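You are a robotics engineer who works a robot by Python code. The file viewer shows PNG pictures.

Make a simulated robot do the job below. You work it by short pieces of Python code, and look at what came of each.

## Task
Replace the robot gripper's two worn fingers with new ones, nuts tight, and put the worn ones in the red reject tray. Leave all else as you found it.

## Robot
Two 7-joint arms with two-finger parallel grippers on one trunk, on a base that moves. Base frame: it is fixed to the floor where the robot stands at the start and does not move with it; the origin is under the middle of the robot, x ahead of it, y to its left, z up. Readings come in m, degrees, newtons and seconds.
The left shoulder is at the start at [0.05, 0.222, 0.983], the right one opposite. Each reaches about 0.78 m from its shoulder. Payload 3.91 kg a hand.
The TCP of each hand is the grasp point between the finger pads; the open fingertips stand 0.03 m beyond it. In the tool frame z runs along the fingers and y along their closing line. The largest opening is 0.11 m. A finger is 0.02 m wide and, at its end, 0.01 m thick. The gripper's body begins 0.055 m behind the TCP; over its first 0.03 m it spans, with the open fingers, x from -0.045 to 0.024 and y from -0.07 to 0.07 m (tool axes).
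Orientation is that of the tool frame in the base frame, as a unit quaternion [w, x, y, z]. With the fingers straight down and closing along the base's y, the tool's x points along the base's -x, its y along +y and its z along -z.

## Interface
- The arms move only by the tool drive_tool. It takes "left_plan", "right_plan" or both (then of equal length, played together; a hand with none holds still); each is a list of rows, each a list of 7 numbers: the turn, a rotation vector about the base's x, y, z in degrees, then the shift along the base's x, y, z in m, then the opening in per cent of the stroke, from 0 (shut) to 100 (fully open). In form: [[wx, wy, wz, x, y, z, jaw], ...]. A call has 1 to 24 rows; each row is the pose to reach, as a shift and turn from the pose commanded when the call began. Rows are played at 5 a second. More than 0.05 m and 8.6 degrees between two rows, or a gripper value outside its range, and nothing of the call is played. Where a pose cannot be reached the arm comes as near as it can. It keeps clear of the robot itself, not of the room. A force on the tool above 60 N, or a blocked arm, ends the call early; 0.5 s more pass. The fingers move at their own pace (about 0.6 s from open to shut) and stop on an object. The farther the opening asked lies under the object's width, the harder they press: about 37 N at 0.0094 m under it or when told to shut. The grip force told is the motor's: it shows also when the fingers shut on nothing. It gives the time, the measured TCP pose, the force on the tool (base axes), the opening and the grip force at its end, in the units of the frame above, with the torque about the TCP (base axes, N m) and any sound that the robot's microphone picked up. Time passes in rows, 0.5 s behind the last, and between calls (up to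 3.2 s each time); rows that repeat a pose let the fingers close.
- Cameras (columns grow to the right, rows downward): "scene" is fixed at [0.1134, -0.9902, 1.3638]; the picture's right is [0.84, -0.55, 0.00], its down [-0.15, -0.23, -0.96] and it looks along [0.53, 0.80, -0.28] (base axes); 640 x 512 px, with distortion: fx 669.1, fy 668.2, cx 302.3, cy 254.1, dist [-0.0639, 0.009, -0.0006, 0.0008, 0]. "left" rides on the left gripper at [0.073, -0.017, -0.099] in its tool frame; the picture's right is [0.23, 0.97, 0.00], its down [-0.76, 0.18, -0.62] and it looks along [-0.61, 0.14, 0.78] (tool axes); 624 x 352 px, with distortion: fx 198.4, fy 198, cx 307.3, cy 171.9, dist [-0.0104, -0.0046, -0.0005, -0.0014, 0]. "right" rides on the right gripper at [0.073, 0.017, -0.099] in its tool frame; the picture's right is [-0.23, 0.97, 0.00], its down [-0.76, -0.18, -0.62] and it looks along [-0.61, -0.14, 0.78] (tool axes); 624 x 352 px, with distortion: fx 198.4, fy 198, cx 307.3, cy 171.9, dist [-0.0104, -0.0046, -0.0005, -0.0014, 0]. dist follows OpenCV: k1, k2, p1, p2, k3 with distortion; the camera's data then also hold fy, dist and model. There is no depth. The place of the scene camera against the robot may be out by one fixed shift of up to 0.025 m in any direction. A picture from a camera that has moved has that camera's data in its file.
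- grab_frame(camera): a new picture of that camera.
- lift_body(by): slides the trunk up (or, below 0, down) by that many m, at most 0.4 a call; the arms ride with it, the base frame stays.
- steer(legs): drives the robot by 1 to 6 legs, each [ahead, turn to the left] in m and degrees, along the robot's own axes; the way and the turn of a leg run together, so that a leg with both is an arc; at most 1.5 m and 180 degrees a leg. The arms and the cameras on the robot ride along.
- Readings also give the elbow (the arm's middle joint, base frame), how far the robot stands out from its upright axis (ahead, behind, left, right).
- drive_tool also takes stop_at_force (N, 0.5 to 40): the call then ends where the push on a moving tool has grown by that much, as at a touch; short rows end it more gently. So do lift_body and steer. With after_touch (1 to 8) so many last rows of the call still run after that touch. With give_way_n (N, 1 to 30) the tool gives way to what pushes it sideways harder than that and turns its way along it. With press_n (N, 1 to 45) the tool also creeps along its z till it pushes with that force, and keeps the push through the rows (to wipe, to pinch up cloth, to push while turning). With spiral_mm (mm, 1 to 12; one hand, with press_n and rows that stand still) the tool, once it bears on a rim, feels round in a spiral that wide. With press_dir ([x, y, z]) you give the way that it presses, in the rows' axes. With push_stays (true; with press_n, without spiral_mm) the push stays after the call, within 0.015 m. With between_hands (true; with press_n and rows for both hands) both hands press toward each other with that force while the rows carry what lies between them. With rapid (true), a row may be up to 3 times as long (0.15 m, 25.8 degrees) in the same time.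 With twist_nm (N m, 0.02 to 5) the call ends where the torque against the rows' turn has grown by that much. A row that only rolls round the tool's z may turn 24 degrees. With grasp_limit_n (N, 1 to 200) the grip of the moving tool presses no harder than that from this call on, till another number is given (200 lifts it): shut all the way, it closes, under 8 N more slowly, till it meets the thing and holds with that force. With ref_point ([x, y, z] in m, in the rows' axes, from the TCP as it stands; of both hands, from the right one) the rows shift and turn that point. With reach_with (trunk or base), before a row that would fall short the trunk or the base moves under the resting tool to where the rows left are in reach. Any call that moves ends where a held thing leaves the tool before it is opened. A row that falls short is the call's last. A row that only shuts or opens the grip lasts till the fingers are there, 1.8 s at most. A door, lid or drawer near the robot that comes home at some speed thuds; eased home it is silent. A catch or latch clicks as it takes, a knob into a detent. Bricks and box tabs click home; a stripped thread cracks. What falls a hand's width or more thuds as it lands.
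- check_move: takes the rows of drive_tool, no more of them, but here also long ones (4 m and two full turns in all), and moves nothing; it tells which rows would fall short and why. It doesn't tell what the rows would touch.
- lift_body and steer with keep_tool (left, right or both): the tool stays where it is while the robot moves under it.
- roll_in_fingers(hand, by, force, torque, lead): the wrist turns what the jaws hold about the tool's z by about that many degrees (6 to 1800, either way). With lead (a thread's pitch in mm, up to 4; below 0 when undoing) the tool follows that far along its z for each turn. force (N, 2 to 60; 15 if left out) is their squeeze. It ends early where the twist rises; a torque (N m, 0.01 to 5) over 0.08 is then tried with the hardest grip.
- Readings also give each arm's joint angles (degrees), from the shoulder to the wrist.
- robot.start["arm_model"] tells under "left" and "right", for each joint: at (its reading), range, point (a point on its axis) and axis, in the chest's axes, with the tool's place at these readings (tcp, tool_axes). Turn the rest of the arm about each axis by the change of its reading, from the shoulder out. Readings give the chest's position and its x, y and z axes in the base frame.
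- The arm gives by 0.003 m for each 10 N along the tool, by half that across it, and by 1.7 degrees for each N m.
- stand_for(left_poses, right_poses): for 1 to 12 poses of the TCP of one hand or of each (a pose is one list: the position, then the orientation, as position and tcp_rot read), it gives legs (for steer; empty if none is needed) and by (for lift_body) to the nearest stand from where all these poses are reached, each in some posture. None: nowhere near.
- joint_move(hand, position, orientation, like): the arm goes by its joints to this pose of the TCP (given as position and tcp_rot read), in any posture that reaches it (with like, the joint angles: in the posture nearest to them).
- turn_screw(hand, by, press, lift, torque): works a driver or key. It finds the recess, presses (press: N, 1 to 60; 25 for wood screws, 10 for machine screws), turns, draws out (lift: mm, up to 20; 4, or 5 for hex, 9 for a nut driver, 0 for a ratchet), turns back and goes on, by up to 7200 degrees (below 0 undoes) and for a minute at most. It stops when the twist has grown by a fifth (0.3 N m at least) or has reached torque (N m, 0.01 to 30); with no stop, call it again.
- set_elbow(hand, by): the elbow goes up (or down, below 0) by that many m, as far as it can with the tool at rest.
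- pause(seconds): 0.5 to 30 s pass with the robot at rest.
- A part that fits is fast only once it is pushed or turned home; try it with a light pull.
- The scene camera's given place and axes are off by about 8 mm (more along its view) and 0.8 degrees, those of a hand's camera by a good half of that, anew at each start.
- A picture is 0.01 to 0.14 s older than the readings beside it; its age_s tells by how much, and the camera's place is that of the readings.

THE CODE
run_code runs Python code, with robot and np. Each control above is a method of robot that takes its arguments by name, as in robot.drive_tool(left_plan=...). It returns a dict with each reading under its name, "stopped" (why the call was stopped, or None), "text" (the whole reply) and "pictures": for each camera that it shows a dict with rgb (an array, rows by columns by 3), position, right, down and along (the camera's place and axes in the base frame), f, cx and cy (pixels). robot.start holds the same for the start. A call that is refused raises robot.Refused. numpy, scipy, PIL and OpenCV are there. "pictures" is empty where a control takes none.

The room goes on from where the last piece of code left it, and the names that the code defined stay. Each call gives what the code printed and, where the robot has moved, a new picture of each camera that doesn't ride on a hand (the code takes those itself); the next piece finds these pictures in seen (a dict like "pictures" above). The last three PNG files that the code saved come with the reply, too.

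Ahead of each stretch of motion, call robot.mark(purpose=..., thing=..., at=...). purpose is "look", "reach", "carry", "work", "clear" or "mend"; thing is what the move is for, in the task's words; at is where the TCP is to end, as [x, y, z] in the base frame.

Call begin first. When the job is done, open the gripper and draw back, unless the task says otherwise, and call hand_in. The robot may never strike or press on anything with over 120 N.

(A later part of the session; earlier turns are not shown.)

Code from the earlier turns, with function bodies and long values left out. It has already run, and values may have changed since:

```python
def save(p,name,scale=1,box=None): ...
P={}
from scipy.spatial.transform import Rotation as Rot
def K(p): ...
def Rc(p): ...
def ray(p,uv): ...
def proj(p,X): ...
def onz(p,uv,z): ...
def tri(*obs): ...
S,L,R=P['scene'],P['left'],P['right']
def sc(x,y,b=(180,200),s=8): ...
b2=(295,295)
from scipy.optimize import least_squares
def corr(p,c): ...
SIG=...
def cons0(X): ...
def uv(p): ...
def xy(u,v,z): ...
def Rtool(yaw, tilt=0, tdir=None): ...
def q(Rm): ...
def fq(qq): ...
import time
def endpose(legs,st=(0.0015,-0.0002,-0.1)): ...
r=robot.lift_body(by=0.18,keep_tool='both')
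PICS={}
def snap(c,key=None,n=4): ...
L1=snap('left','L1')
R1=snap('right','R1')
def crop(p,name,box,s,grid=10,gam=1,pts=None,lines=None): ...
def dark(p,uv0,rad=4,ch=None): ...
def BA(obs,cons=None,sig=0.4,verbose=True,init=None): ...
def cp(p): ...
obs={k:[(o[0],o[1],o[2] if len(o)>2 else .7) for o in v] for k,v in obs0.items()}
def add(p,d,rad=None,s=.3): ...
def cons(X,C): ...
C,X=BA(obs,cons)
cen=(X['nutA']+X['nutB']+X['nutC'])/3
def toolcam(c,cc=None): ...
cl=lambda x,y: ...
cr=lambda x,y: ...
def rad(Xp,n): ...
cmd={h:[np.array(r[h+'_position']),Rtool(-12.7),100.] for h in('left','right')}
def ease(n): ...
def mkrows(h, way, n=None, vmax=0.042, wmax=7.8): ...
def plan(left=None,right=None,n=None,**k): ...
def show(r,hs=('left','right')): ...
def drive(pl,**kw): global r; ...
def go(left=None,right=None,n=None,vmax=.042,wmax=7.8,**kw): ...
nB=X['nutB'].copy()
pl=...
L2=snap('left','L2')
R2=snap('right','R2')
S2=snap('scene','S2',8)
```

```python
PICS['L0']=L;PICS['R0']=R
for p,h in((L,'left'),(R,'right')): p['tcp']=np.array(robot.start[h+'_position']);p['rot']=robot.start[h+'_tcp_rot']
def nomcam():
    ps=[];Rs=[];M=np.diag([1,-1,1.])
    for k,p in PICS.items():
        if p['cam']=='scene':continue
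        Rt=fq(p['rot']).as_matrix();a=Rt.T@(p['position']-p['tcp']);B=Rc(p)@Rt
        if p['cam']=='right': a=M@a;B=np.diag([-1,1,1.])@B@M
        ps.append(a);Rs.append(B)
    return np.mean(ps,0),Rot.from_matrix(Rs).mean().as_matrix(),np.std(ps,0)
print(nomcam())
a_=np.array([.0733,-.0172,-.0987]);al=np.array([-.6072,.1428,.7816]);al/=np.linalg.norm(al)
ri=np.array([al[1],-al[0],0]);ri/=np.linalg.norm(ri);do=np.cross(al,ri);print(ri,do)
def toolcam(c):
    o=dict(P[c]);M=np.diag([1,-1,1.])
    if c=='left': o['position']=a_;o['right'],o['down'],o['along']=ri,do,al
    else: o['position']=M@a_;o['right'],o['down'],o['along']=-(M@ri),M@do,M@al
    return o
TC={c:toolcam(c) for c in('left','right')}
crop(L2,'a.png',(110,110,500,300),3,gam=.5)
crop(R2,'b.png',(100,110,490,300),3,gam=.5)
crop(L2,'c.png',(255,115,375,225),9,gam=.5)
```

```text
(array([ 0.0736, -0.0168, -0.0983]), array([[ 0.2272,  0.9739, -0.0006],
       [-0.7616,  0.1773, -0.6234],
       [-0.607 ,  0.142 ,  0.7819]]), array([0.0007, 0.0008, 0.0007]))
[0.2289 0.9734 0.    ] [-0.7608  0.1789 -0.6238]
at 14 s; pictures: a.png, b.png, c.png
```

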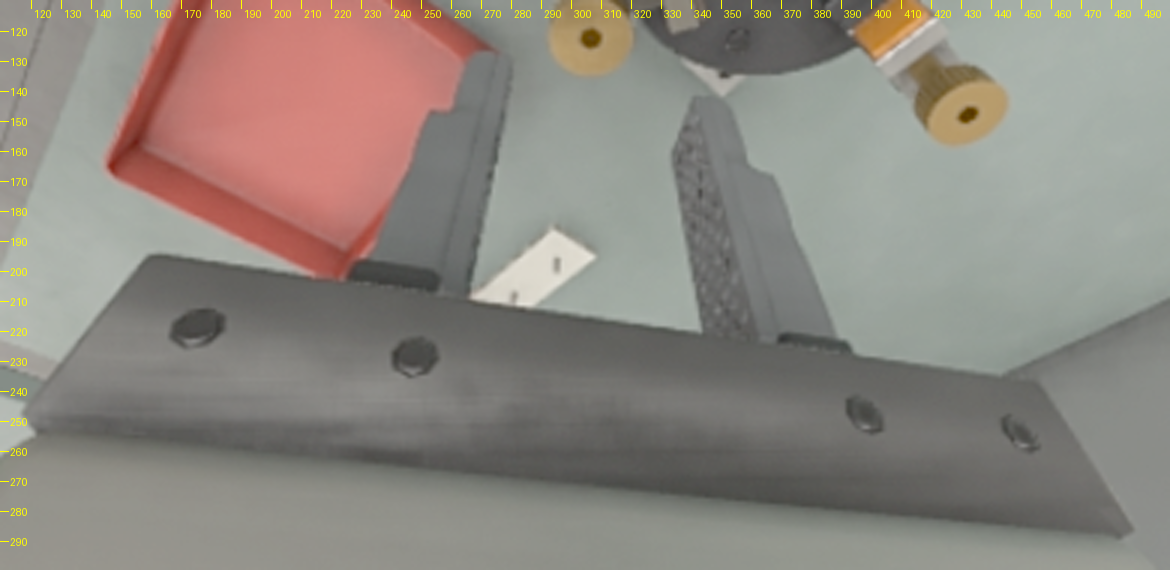

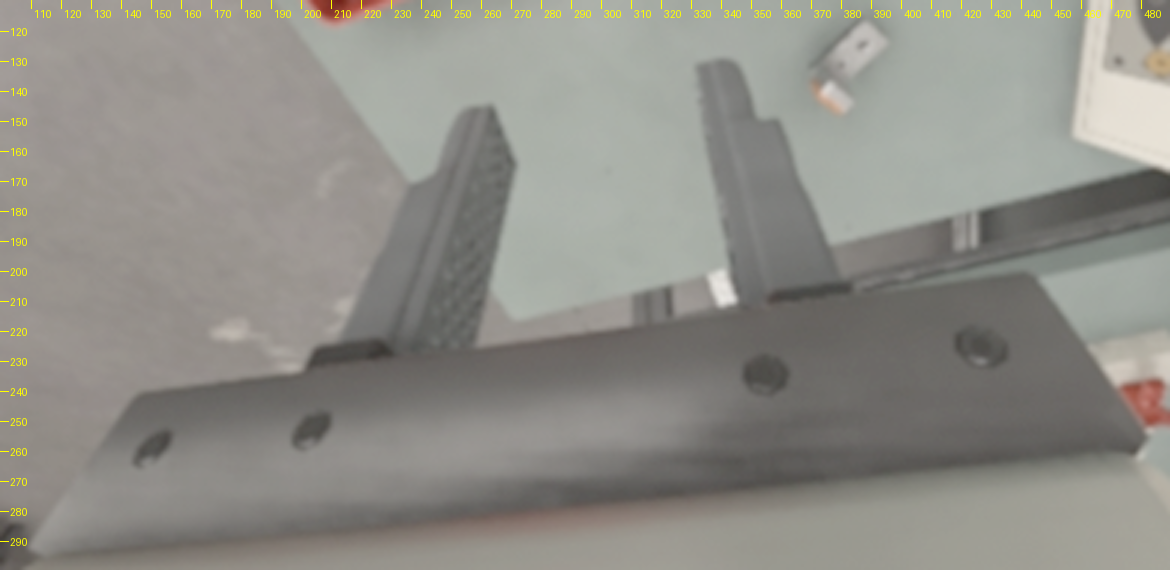

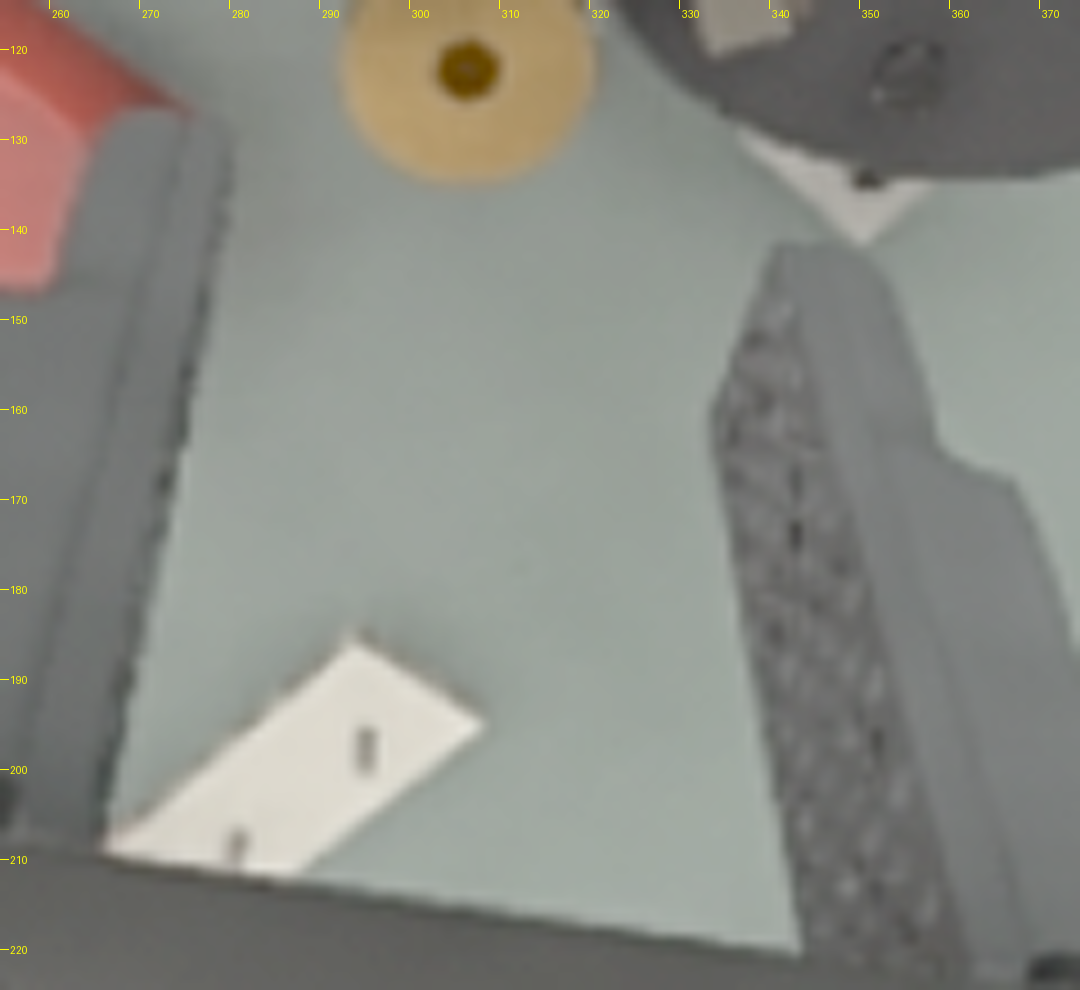

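```python
def BA(obs,cons=None,sig=0.4,verbose=True,extra={},C0=None,X0d=None):
    names=list(obs)
    Xi=np.array([X0d[n] if X0d and n in X0d else tri(*[(corr(o[0],C0[o[0]['cam']]) if C0 else o[0],o[1]) for o in obs[n]])[0] for n in names])
    cams=['scene','left','right'];pics=[]
    for n in names:
        for o in obs[n]:
            if not any(o[0] is x for x in pics): pics.append(o[0])
    idx={n:i for i,n in enumerate(names)}
    per=[[(idx[n],o[1],o[2] if len(o)>2 else sig) for n in names for o in obs[n] if o[0] is p] for p in pics]
    per=[(np.array([a[0] for a in l]),np.array([a[1] for a in l],float),np.array([a[2] for a in l])[:,None]) for l in per]
    ps=np.r_[[np.radians(.12)]*3,[.0007]*3];npic=len(pics);names=names+list(extra)
    if extra: Xi=np.vstack([Xi,list(extra.values())])
    def un(x): return {c:x[6*i:6*i+6] for i,c in enumerate(cams)},x[18:18+6*npic].reshape(-1,6),x[18+6*npic:].reshape(-1,3)
    def f(x):
        C,D,Xa=un(x);r=[C[c]/SIG[c] for c in cams]
        for p,d,(ii,uu,ss) in zip(pics,D,per):
            r.append(d/ps*(100 if p['cam']=='scene' else 1))
            r.append(((proj(corr(p,C[p['cam']]+d),Xa[ii])-uu)/ss).ravel())
        if cons: r.append(np.array(cons(dict(zip(names,Xa)),C),float).ravel())
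        return np.concatenate(r)
    c0=np.zeros(18) if C0 is None else np.concatenate([C0[c] for c in cams])
    s=least_squares(f,np.r_[c0,np.zeros(6*npic),Xi.ravel()],x_scale=0.01,loss='soft_l1',f_scale=2,max_nfev=25)
    C,D,Xa=un(s.x);X=dict(zip(names,Xa))
    for p,d in zip(pics,D): p['d']=d
    sd=np.sqrt(np.diag(np.linalg.pinv(s.jac.T@s.jac)))
    if verbose:
        for n in names:
            if verbose is True or n in verbose: print(n,X[n],[np.round(proj(corr(o[0],C[o[0]['cam']]+o[0]['d']),X[n])[0]-o[1],1).tolist() for o in obs.get(n,[])])
    for i,c in enumerate(cams): print(c,np.degrees(C[c][:3]),C[c][3:]*1000,'sd',np.round(np.degrees(sd[6*i:6*i+3]),2),np.round(sd[6*i+3:6*i+6]*1000,1))
    return C,X
# tool-frame marks: (cam, side, near(+1)/far(-1), opening, uv)
TIPS=[('left',-1,1,.11,(232.8,119)),('left',-1,-1,.11,(232.8,143.3)),('left',1,1,.11,(381.5,149.8)),('left',1,-1,.11,(371,168.3)),
('left',-1,1,.0436,(279.2,127.8)),('left',1,1,.0436,(340.8,141.5)),('left',1,-1,.0436,(333.2,160.6)),
('right',-1,1,.11,(226.8,151.3)),('right',-1,-1,.11,(236.5,170.5)),('right',1,1,.11,(375,122.5)),('right',1,-1,.11,(375,145.8)),
('right',-1,1,.0491,(263.9,144.3)),('right',-1,-1,.0491,(271.9,164.5)),('right',1,1,.0491,(331.3,131.5))]
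SCR={'left':[(175.3,218.3),(247.7,228),(397.7,247.7),(449.7,253.8)],'right':[(150.3,258.8),(203.2,252.6),(354.6,234),(426.5,225.2)]}
def toolres(X,C):
    out=[];w,dy,zt=X['tip']
    for c in('left','right'):
        tcm=corr(TC[c],C[c]);T=[t for t in TIPS if t[0]==c]
        pts=[[t[2]*w,t[1]*(t[3]/2+dy),zt] for t in T]
        out+=list(((proj(tcm,pts)-np.array([t[4] for t in T]))/.8).ravel())
        a,b=X['sa'],X['sb'];m=np.array([1,-1,1])
        out+=list(((proj(tcm,[a*m,b*m,b,a])-np.array(SCR[c]))/1.).ravel())
    return out+[(zt-.03)/.003,dy/.001,(w-.01)/.002]
EX={'tip':[.009,0,.028],'sa':[.024,.04,-.062],'sb':[.024,.025,-.062]}
add(L2,{'h2':(282.5,68.6),'nutB':(306.4,122.2),'nutC':(432,147.6)},5.5)
add(L2,{'s1':(341,41.5),'s2':(355.4,122.6),'rk2':(293.8,185.4),'tc':(102.5,220.5)},None,.6)
add(L2,{'tr2':(186.5,78.5),'tr1':(146.5,165)},None,1.5)
add(R2,{'rk1':(352.5,73),'tc':(271,216.6),'speck':(302.2,166.3),'brd':(457.3,155.3),'rk3':(379.3,62.5),'speck2':(382,185.2)},None,.6)
add(R1,{'rk3':(254.3,170.2),'speck':(160.5,117.3)},None,.7)
add(S,{'rk3':sc(517,333,b2),'speck2':(422.3,412)},None,.6)
add(L1,{'speck3':(260,130.8)},None,.6);add(L2,{'speck3':(460.7,8.5)},None,.8)
def cons2(X,C): return cons(X,C)+toolres(X,C)+[(X['rk3'][2]-X['rk1'][2])/.0003,(X['speck2'][2]-X['speck'][2])/.0005,(X['speck3'][2]-X['speck'][2])/.0005]
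t0=time.time();C,X=BA(obs,cons2,extra=EX,C0=C);print(time.time()-t0)
print(np.round(toolres(X,C),1))
def intool(p,Xw):
    # world point -> tool frame, through the camera that took p
    pc=cp(p);tcm=corr(TC[p['cam']],C[p['cam']])
    return (np.atleast_2d(Xw)-pc['position'])@Rc(pc).T@Rc(tcm)+tcm['position']
print('nutB in tool',intool(L2,X['nutB']))
```

```text
h1 [0.7175 0.3384 0.8587] [[0.2, 0.1], [-0.2, -0.1], [0.3, 0.3], [-0.0, -0.1], [-0.1, 0.0]]
h2 [0.6866 0.1975 0.8588] [[-0.0, 0.1], [-0.2, -0.1], [0.5, 0.5], [0.0, -0.1], [0.0, -0.0], [0.0, 0.0]]
nutA [0.7504 0.3225 0.9898] [[-0.4, -0.0], [0.0, 0.1], [-0.0, 0.0], [-0.0, 0.0]]
nutC [0.844  0.2371 0.9898] [[-0.1, -0.3], [-0.3, 0.0], [0.5, 0.5], [-0.0, 0.1], [-0.1, -0.1]]
rk1 [ 0.7706 -0.1261  0.8552] [[-0.3, 0.1], [-0.1, 0.3], [-0.4, -0.0], [-0.3, -0.1], [0.1, -0.4]]
rk2 [0.8006 0.0107 0.8551] [[-0.4, -0.1], [0.3, 0.1], [-0.3, 0.6], [-0.4, -0.7], [0.3, 0.2]]
f1 [ 0.7569 -0.25    0.8715] [[-0.1, 0.1], [0.0, -0.2], [-0.1, 0.3]]
tc [ 0.4397 -0.339   0.848 ] [[-0.1, -0.2], [0.2, 0.4], [-0.7, 0.2], [-0.0, -0.5], [0.4, -0.1]]
tr1 [ 0.5449 -0.0549  0.8827] [[1.0, 0.0], [1.4, -0.3], [-0.1, -0.5], [-1.3, 1.9]]
tr2 [0.5826 0.1335 0.8828] [[0.7, -0.2], [-0.2, -0.2], [-0.8, -1.5]]
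tr3 [ 0.6846 -0.0835  0.8828] [[-0.2, 0.4], [-0.1, -0.2], [0.0, 0.6]]
brd [ 0.8899 -0.3846  0.8503] [[0.6, -0.3], [0.1, -0.5], [-0.5, -0.4]]
f2 [1.1897 0.434  0.8803] [[-0.3, 0.4], [-0.2, 0.4], [0.1, 0.5]]
speck [ 0.6025 -0.2422  0.848 ] [[-0.4, 0.2], [-0.2, -0.2], [0.3, 0.4], [0.6, 0.0]]
nutB [0.7232 0.1987 0.9898] [[-0.4, -0.4], [0.0, 0.0], [-0.0, -0.0], [0.0, -0.0]]
h3 [0.8275 0.1672 0.8587] [[0.1, -0.2], [-0.0, 0.1]]
s1 [0.7236 0.2633 0.9338] [[0.4, 0.1], [-0.0, 0.1], [-0.3, 0.0]]
s2 [0.7875 0.2046 0.9338] [[-0.1, -0.1], [0.5, -0.7], [0.1, 0.5]]
tcL [0.7161 0.9264 0.848 ] [[-0.0, 0.0], [-0.5, -0.5]]
rk3 [ 0.8101 -0.1344  0.8553] [[-0.2, 0.2], [1.0, -0.1], [0.3, 0.3]]
speck2 [ 0.7303 -0.3871  0.848 ] [[0.2, 0.1], [-0.2, 0.0]]
speck3 [0.8445 0.365  0.848 ] [[-0.1, 0.2], [-0.1, -0.2]]
tip [0.0095 0.0007 0.0297] []
sa [ 0.0231  0.0456 -0.0636] []
sb [ 0.023   0.0251 -0.0635] []
scene [ 0.7357  0.357  -0.0851] [ 16.8917  21.0779 -11.2135] sd [0.17 0.15 0.18] [3.6 4.4 4.9]
left [ 0.3298  0.0727 -0.2688] [-0.8937 -2.418  -2.9399] sd [0.13 0.11 0.11] [0.3 1.4 1.9]
right [-0.0816 -0.5     0.6479] [ 4.3478 -3.5696 -2.3541] sd [0.12 0.11 0.11] [0.4 1.4 1.9]
2.8982062339782715
[ 0.2 -0.1  0.3 -1.4  0.3 -0.3  0.5  0.1  2.1  1.2  0.  -0.5 -0.1  0.7
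 -0.3  0.2 -0.4  0.1 -0.2 -0.4 -0.3 -0.  -0.6  0.6  0.6  0.3  0.3  0.
  0.6 -0.2  0.2  0.   0.5 -0.2  0.3 -0.5 -0.2  0.2 -0.2  0.2 -0.3  0.1
 -0.3 -0.3 -0.1  0.7 -0.3]
nutB in tool [[ 0.0017 -0.002   0.0664]]
at 14 s; pictures: none, as the robot has not moved
```

```python
def tshift(h,d): return cmd[h][0]+cmd[h][1].apply(d)
tgt=tshift('left',[.0017,-.002,.0444])
go(left=[(tgt+[0,0,.02],None,32),(tgt,None,32)],n=4)
L3=snap('left','L3');S3=snap('scene','S3',8)
u=dark(L3,proj(cp(L3),X['nutB'])[0],7);print(u)
def tray(h,uv_): return ray(corr(TC[h],C[h]),uv_)
def tz(h,uv_,z): return onz(corr(TC[h],C[h]),uv_,z)
print([tz('left',u,z) for z in(.021,.022,.023)])
crop(L3,'a.png',(240,60,420,220),6,gam=.7)
crop(S3,'c.png',(195,190,285,270),12,gam=.7)
```

```text
t 14.9 stopped: None
left [0.7227, 0.1991, 1.0125] err mm [-1.6  1.1  1.9] deg [ 0.25 -0.04 -0.07] F [0.7, 0.1, 0.0] T [0.0, 0.0, 0.01] open 0.0359 grip 0.0 J [112.0, 13.9, -110.7, 91.4, 111.7, -75.5, 10.3]
>> left joints allow a turn about the tool's z of: [180.0, -180.0]
(np.float64(309.08), np.float64(151.4))
[array([0.0008, 0.0001, 0.021 ]), array([0.0002, 0.0003, 0.022 ]), array([-0.0005,  0.0005,  0.023 ])]
at 15 s; pictures: scene, a.png, c.png
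```

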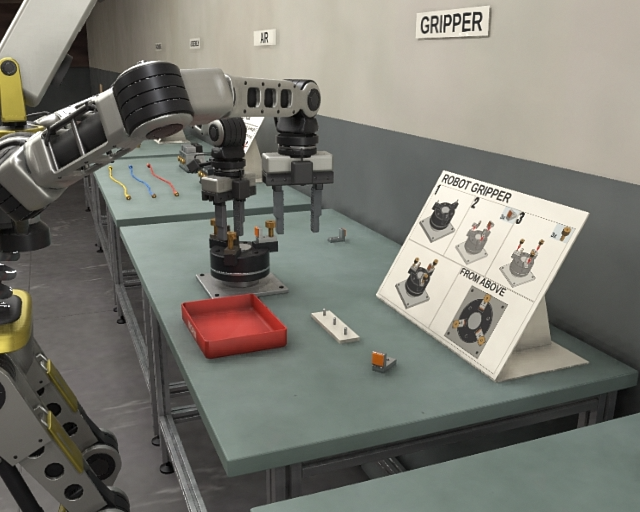

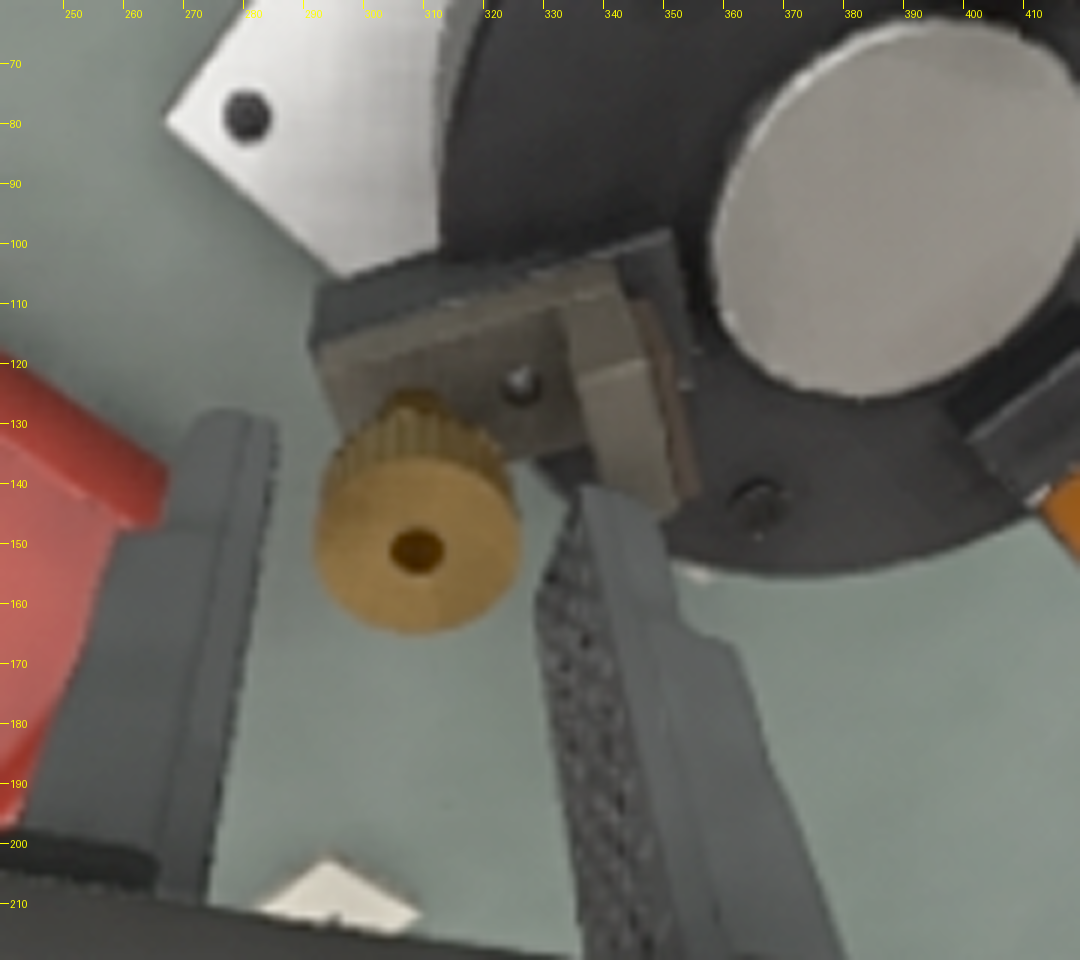

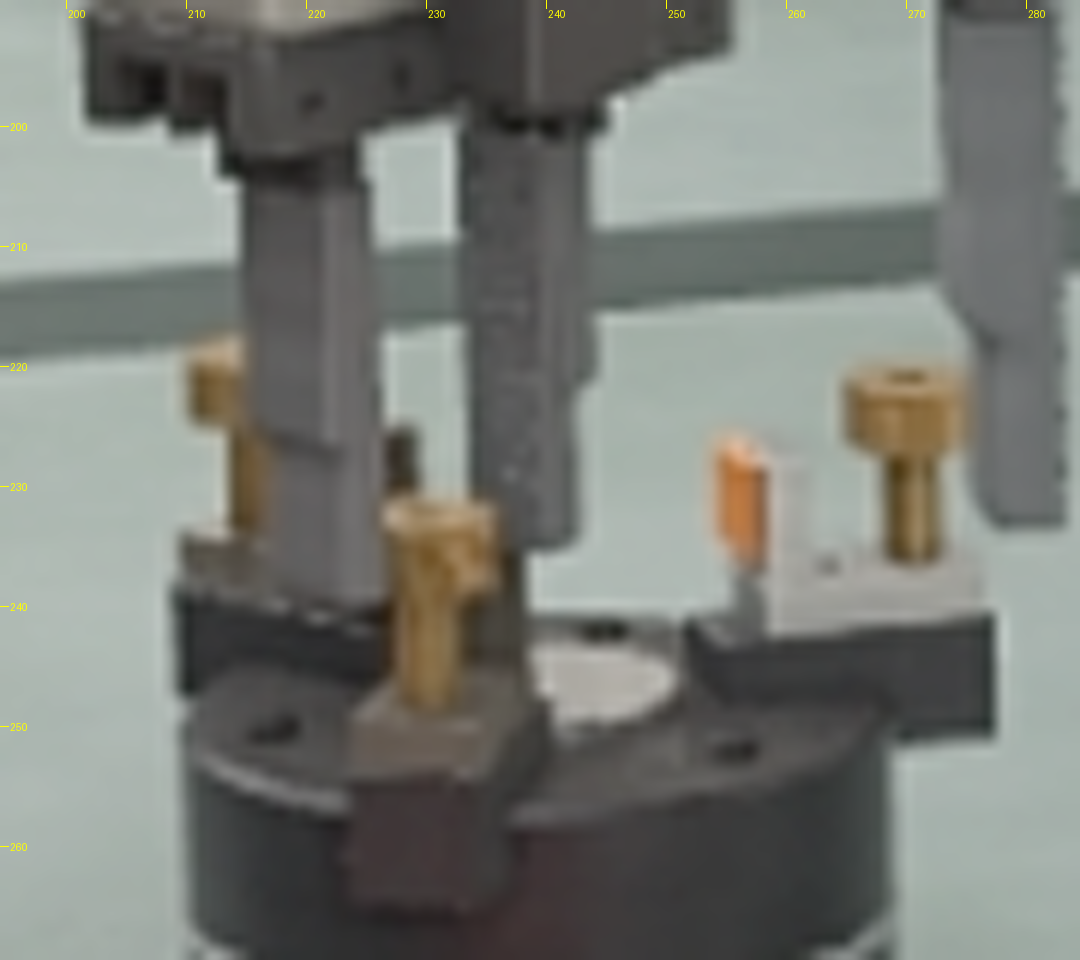

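```python
gB0=[cmd['left'][0].copy(),cmd['left'][1]]
robot.mark(purpose='work',thing="nut of the first worn finger",at=list(cmd['left'][0]+[0,0,.005]))
r=robot.roll_in_fingers(hand='left',by=-720,force=25,torque=1.2,lead=-1.0)
print(r['text'])
L4=snap('left','L4');S4=snap('scene','S4',8)
crop(L4,'a.png',(240,60,420,220),6,gam=.7)
crop(S4,'c.png',(195,190,285,270),12,gam=.7)
```

```text
t: 72.4
left_position: [0.7214, 0.1998, 1.014]
left_tcp_rot: [0.0, 0.609, 0.793, 0.001]
left_ft_force: [0.2, 0.2, 0.4]
left_mean force: [0.13, -0.08, 0.24]
left_ft_torque: [0.02, 0.0, 0.04]
left_opening: 0.038
left_gripper_force: 0.0
left_joint angles: [86.4, 16.2, -77.7, 91.8, 86.8, -101.3, 12.4]
left_elbow: [0.6914, 0.4845, 1.1485]
right_position: [0.7027, -0.0931, 1.0909]
right_tcp_rot: [0.001, 0.819, 0.574, -0.002]
right_ft_force: [-0.3, -1.2, -0.1]
right_mean force: [-0.03, 0.01, 0.17]
right_ft_torque: [0.02, 0.0, 0.02]
right_opening: 0.0491
right_gripper_force: 0.1
right_joint angles: [128.3, 44.8, -124.5, 88.5, -63.7, 86.1, -48.1]
right_elbow: [0.4291, -0.183, 1.2929]
trunk travel left (down, up): [-0.402, 0.081]
robot x, y, heading: [0.2927, 0.2781, -12.8]
stands out: [0.537, 0.293, 0.348, 0.494]
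chest position: [0.2957, 0.2764, 1.1635]
chest axes: [[0.9757, -0.2193, 0.0], [0.2193, 0.9757, 0.0], [0.0, 0.0, 1.0]]
fingers rolled: -720.0
strokes: 6
at 72 s; pictures: scene, a.png, c.png
```

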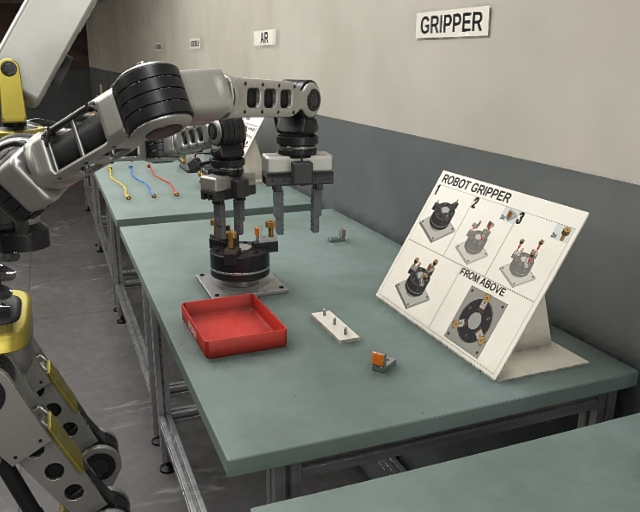

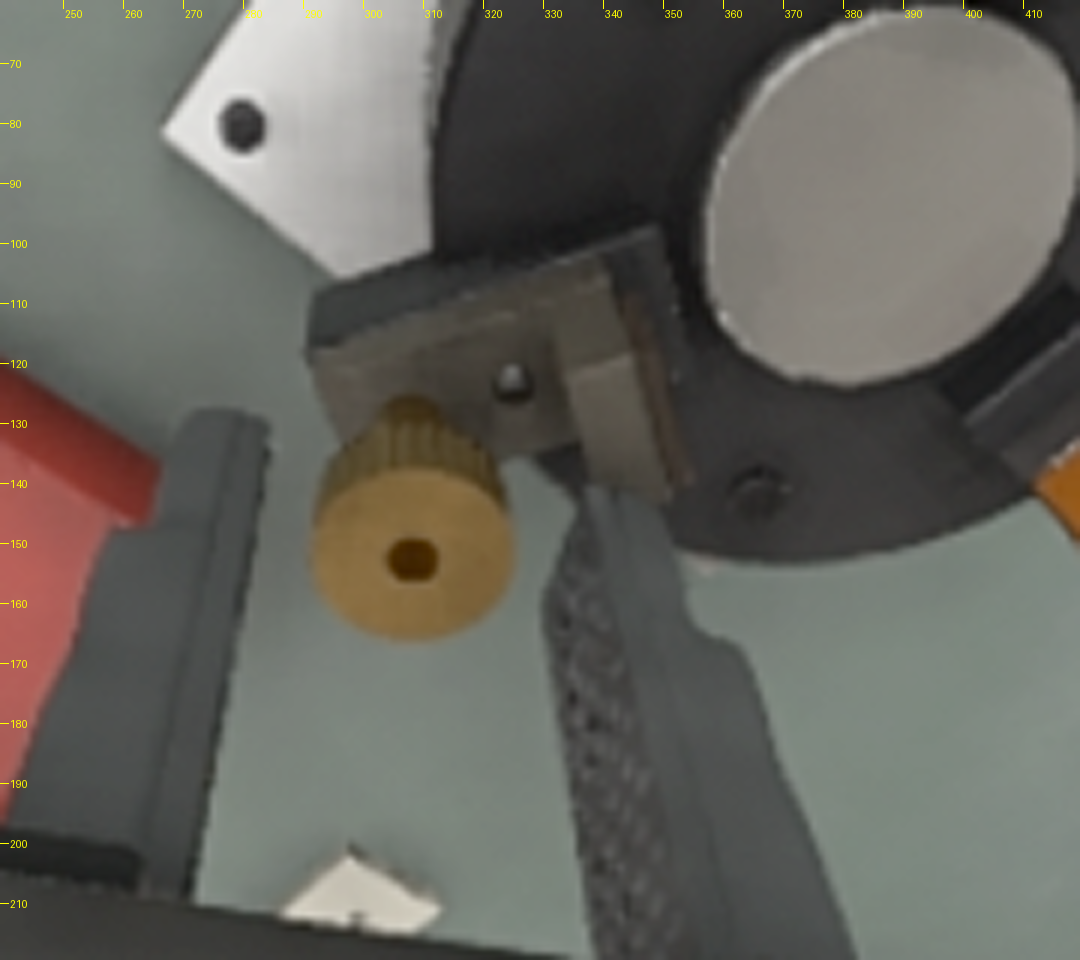

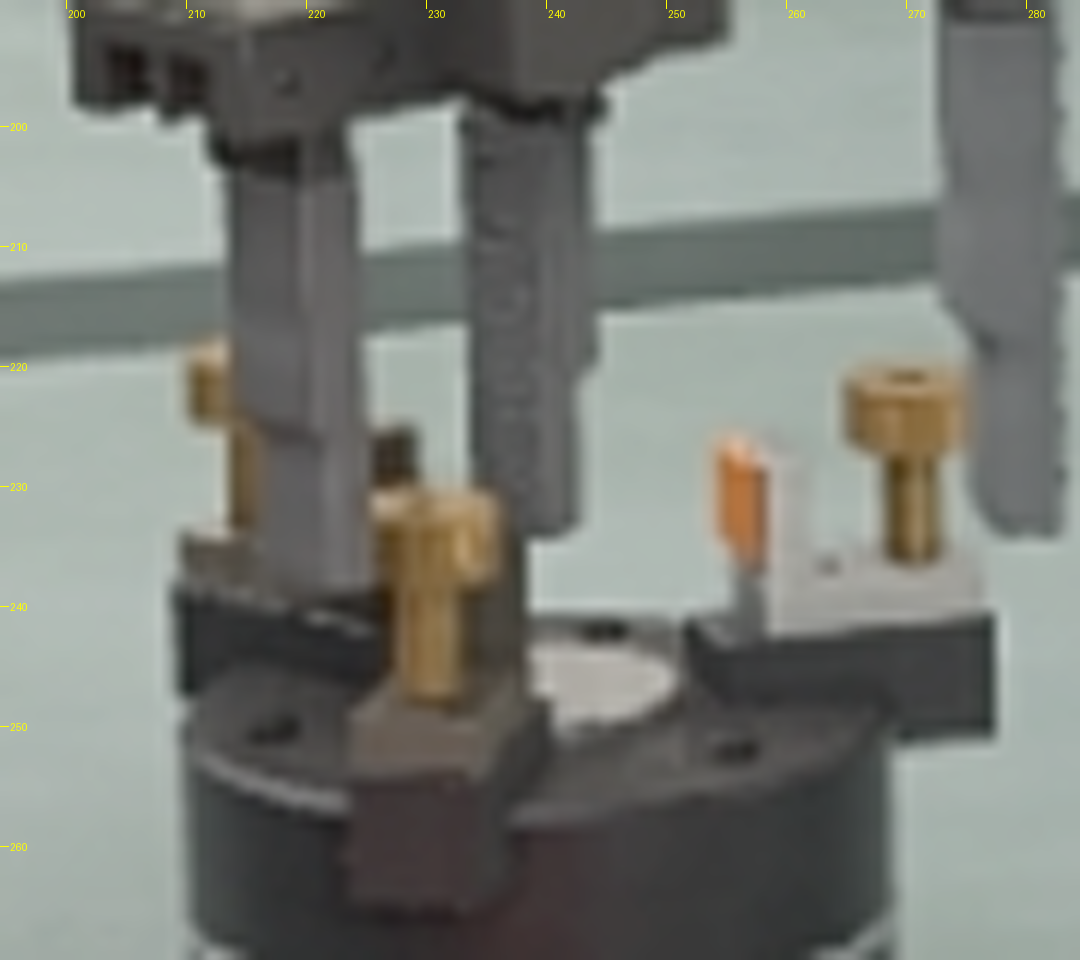

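```python
r=robot.roll_in_fingers(hand='left',by=-1800,force=20,lead=-1.0)
print(r['text'])
L5=snap('left','L5');S5=snap('scene','S5',8)
crop(L5,'a.png',(240,60,420,220),6,gam=.7)
crop(S5,'c.png',(195,190,285,270),12,gam=.7)
```

```text
t: 128.5
left_position: [0.7239, 0.2001, 1.022]
left_tcp_rot: [-0.001, -0.542, 0.841, 0.003]
left_ft_force: [0.4, -0.3, -1.5]
left_ft_torque: [0.03, -0.03, -0.01]
left_opening: 0.0242
left_gripper_force: 17.2
left_joint angles: [78.1, 12.8, -65.3, 90.9, 78.1, -112.0, 151.6]
left_elbow: [0.6852, 0.4684, 1.1079]
right_position: [0.7028, -0.093, 1.0911]
right_tcp_rot: [0.001, 0.819, 0.574, -0.002]
right_ft_force: [0.3, -0.4, 0.0]
right_ft_torque: [0.01, 0.03, 0.0]
right_opening: 0.0491
right_gripper_force: 0.2
right_joint angles: [128.5, 44.7, -124.4, 88.3, -63.6, 86.3, -48.2]
right_elbow: [0.4316, -0.1828, 1.2891]
trunk travel left (down, up): [-0.403, 0.079]
robot x, y, heading: [0.2927, 0.2781, -12.8]
stands out: [0.537, 0.293, 0.336, 0.493]
chest position: [0.2959, 0.2763, 1.1604]
chest axes: [[0.9757, -0.2193, 0.0], [0.2193, 0.9757, 0.0], [0.0, 0.0, 1.0]]
fingers rolled: -860.0
strokes: 6
stopped: it has come off its thread and is still held
at 128 s; pictures: scene, a.png, c.png
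```

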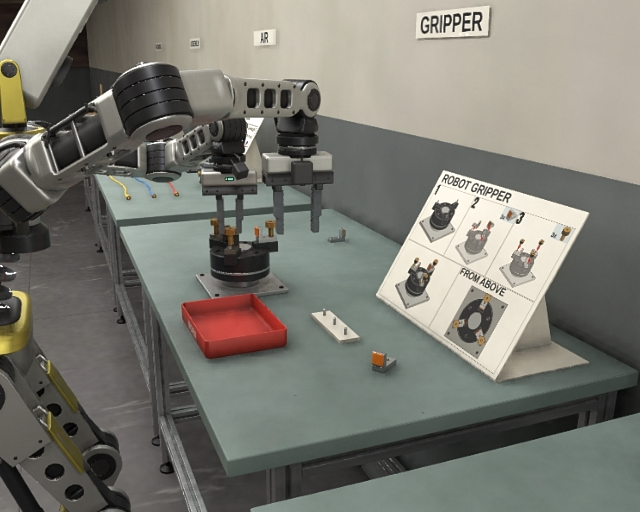

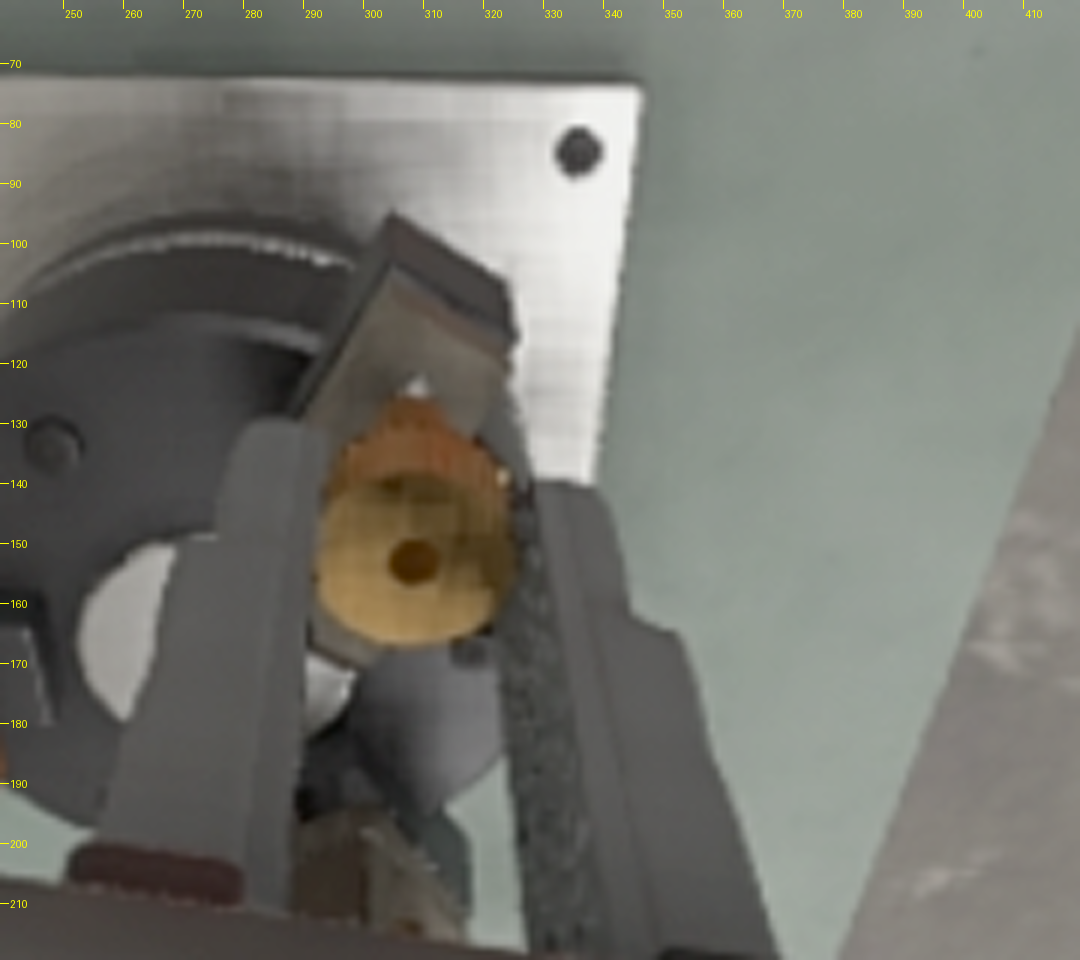

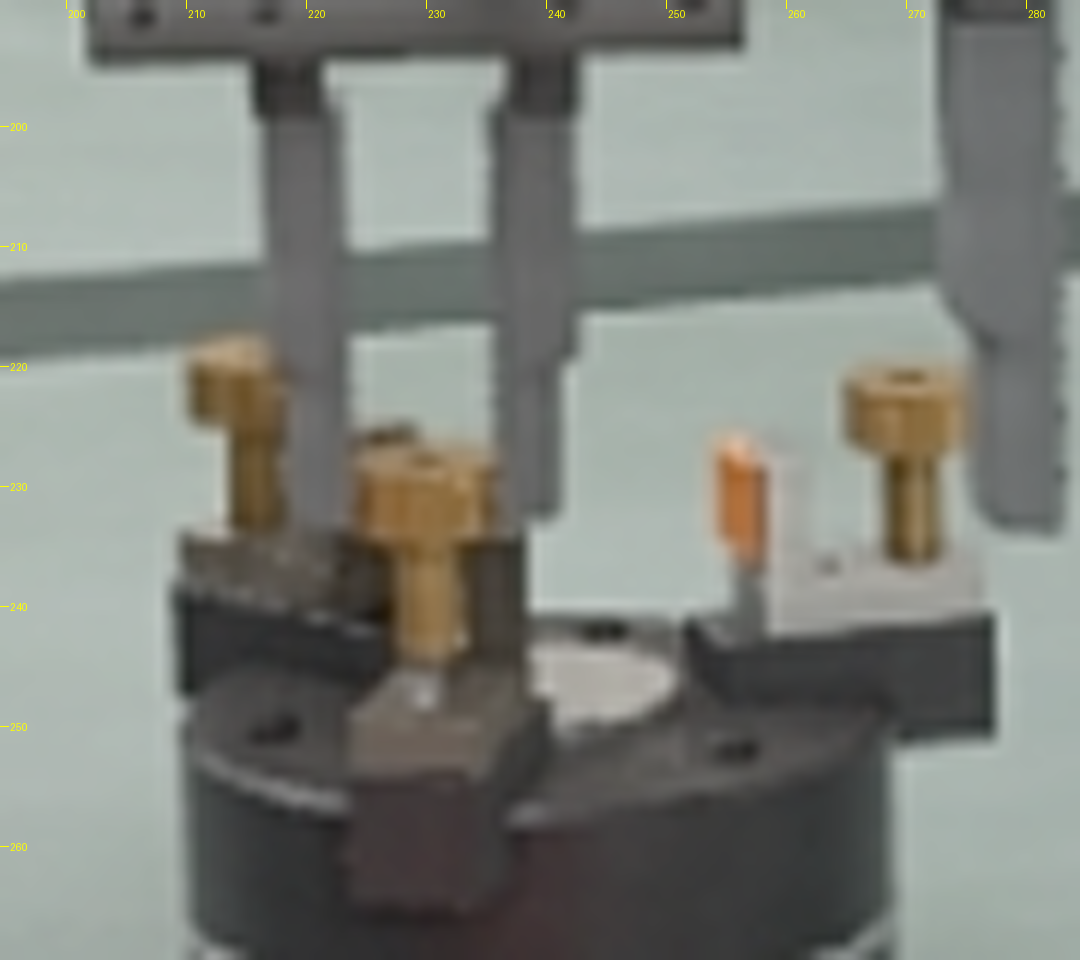

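```python
cmd['left']=[np.array(r['left_position']),fq(r['left_tcp_rot']),0.]
offB=dict(p=cmd['left'][0].copy(),R=cmd['left'][1],pic=L5)
add(L3,{'h2':(280.6,79),'nutB':(309,151.4)},7)
add(L3,{n:proj(cp(L3),X[n])[0] for n in['nutC']},6)
add(L3,{'s2':(365.7,143.6),'rk2':(294,202.2)},None,.7)
add(L5,{'h2':(336,84.8)},7);add(L5,{'s2':(248.3,134.3),'s1':(317.5,167.5)},None,1.)
print(proj(cp(L5),[X[n] for n in['h1','h2','h3','nutA','nutC','s1','s2']]))
save(L5,'l.png',2)
```

```text
[[327.2884 173.0101]
 [336.1898  83.5498]
 [219.9381  82.5236]
 [306.7755 238.6152]
 [192.093  200.5636]
 [318.7101 165.9009]
 [248.2317 131.6665]]
at 128 s; pictures: l.png
```

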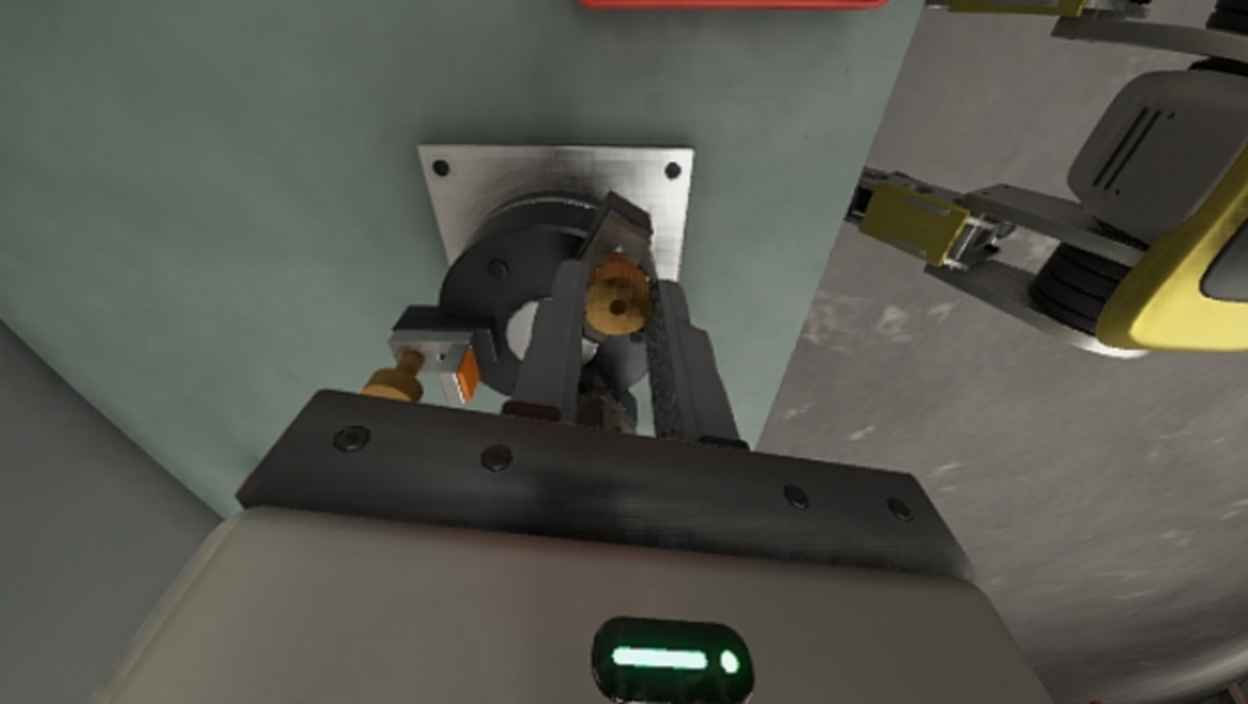

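```python
add(L5,{'h3':(220.3,83.5)},7)
C,X=BA(obs,cons2,extra=EX,C0=C,X0d=X,verbose=['h1','h2','h3','nutA','nutB','nutC','s1','s2','tip','tc'])
cen=(X['nutA']+X['nutB']+X['nutC'])/3
def station(n):
    e=X['nut'+n]-cen;return np.degrees(np.arctan2(e[1],e[0]))
print([station(n) for n in 'ABC'])
# finger frame: origin on the stud axis at the plate's underside, x outward (away from the pad), z up
G=dict(r0=.012,r1=-.032,ru=-.024,w=.011,t=.010,h=.036,pin=-.014,pad=.003,pw=.010,p0=.014,p1=.035)
def boxl(x0,x1,y0,y1,z0,z1):
    c=lambda i,j,k:[(x0,x1)[i],(y0,y1)[j],(z0,z1)[k]]
    return [[c(0,0,k),c(1,0,k),c(1,1,k),c(0,1,k),c(0,0,k)] for k in(0,1)]+[[c(i,j,0),c(i,j,1)] for i in(0,1) for j in(0,1)]
def circ(x,y,z,rr): a=np.linspace(0,2*np.pi,17);return np.c_[x+rr*np.cos(a),y+rr*np.sin(a),z+0*a]
def fmodel(g=None):
    g=g or G
    return boxl(g['r1'],g['r0'],-g['w'],g['w'],0,g['t'])+boxl(g['r1'],g['ru'],-g['w'],g['w'],g['t'],g['h'])+[circ(0,0,g['t'],.0033),circ(g['pin'],0,g['t'],.0025)]
def flines(cam,o,Rf,g=None): return [proj(cam,o+Rf.apply(np.array(l,float))) for l in fmodel(g)]
Rz=lambda a:Rot.from_euler('z',a,degrees=True)
def stn(n,dz=-.046): return X['nut'+n]+[0,0,dz],Rz(station(n))
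crop(L3,'a.png',(280,90,370,160),13,gam=.6,lines=flines(cp(L3),*stn('B')))
crop(L5,'b.png',(180,145,260,210),14,gam=.6,lines=flines(cp(L5),*stn('C')))
crop(S5,'c.png',(205,212,285,268),13,gam=.6,lines=sum([flines(cp(S),*stn(n)) for n in 'BC'],[]))
```

```text
h1 [0.7173 0.3388 0.8591] [[0.2, 0.1], [-0.2, -0.1], [0.3, 0.4], [0.0, -0.1], [-0.1, 0.0]]
h2 [0.6865 0.198  0.8592] [[-0.0, 0.0], [-0.1, -0.1], [0.5, 0.5], [0.0, -0.1], [0.1, -0.0], [0.0, 0.0], [0.0, -0.0], [0.0, -0.1]]
nutA [0.7501 0.323  0.9902] [[-0.4, -0.0], [-0.0, 0.1], [-0.0, 0.0], [-0.0, 0.0]]
nutC [0.8438 0.2376 0.9902] [[-0.1, -0.3], [-0.2, 0.0], [0.4, 0.5], [0.0, 0.1], [-0.0, -0.1], [-0.1, -0.0]]
tc [ 0.4398 -0.3388  0.8481] [[-0.1, -0.2], [0.2, 0.4], [-0.7, 0.2], [-0.0, -0.4], [0.4, -0.2]]
nutB [0.723  0.1991 0.9901] [[-0.4, -0.4], [-0.0, -0.0], [-0.0, -0.0], [-0.1, -0.0], [0.1, 0.1]]
h3 [0.8273 0.1676 0.8591] [[0.0, -0.2], [-0.1, 0.1], [-0.0, 0.1]]
s1 [0.7235 0.2638 0.9347] [[0.3, 0.2], [0.2, 0.2], [-0.1, 0.1], [0.9, -0.2]]
s2 [0.7872 0.2055 0.9347] [[-0.1, -0.1], [0.8, -0.7], [0.3, 0.4], [-0.1, -0.0], [0.0, -0.8]]
tip [0.0095 0.0008 0.03  ] []
scene [ 0.7173  0.3943 -0.0799] [ 17.4417  21.1179 -11.3933] sd [0.16 0.15 0.18] [3.6 4.4 4.8]
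left [ 0.3166  0.0469 -0.2501] [-0.8778 -2.4762 -3.2571] sd [0.12 0.1  0.1 ] [0.3 1.4 1.8]
right [-0.0781 -0.5322  0.6566] [ 4.2604 -3.6545 -2.6926] sd [0.12 0.11 0.11] [0.4 1.4 1.8]
[np.float64(107.67058838703326), np.float64(-132.32358193983825), np.float64(-12.331846542162054)]
at 128 s; pictures: a.png, b.png, c.png
```

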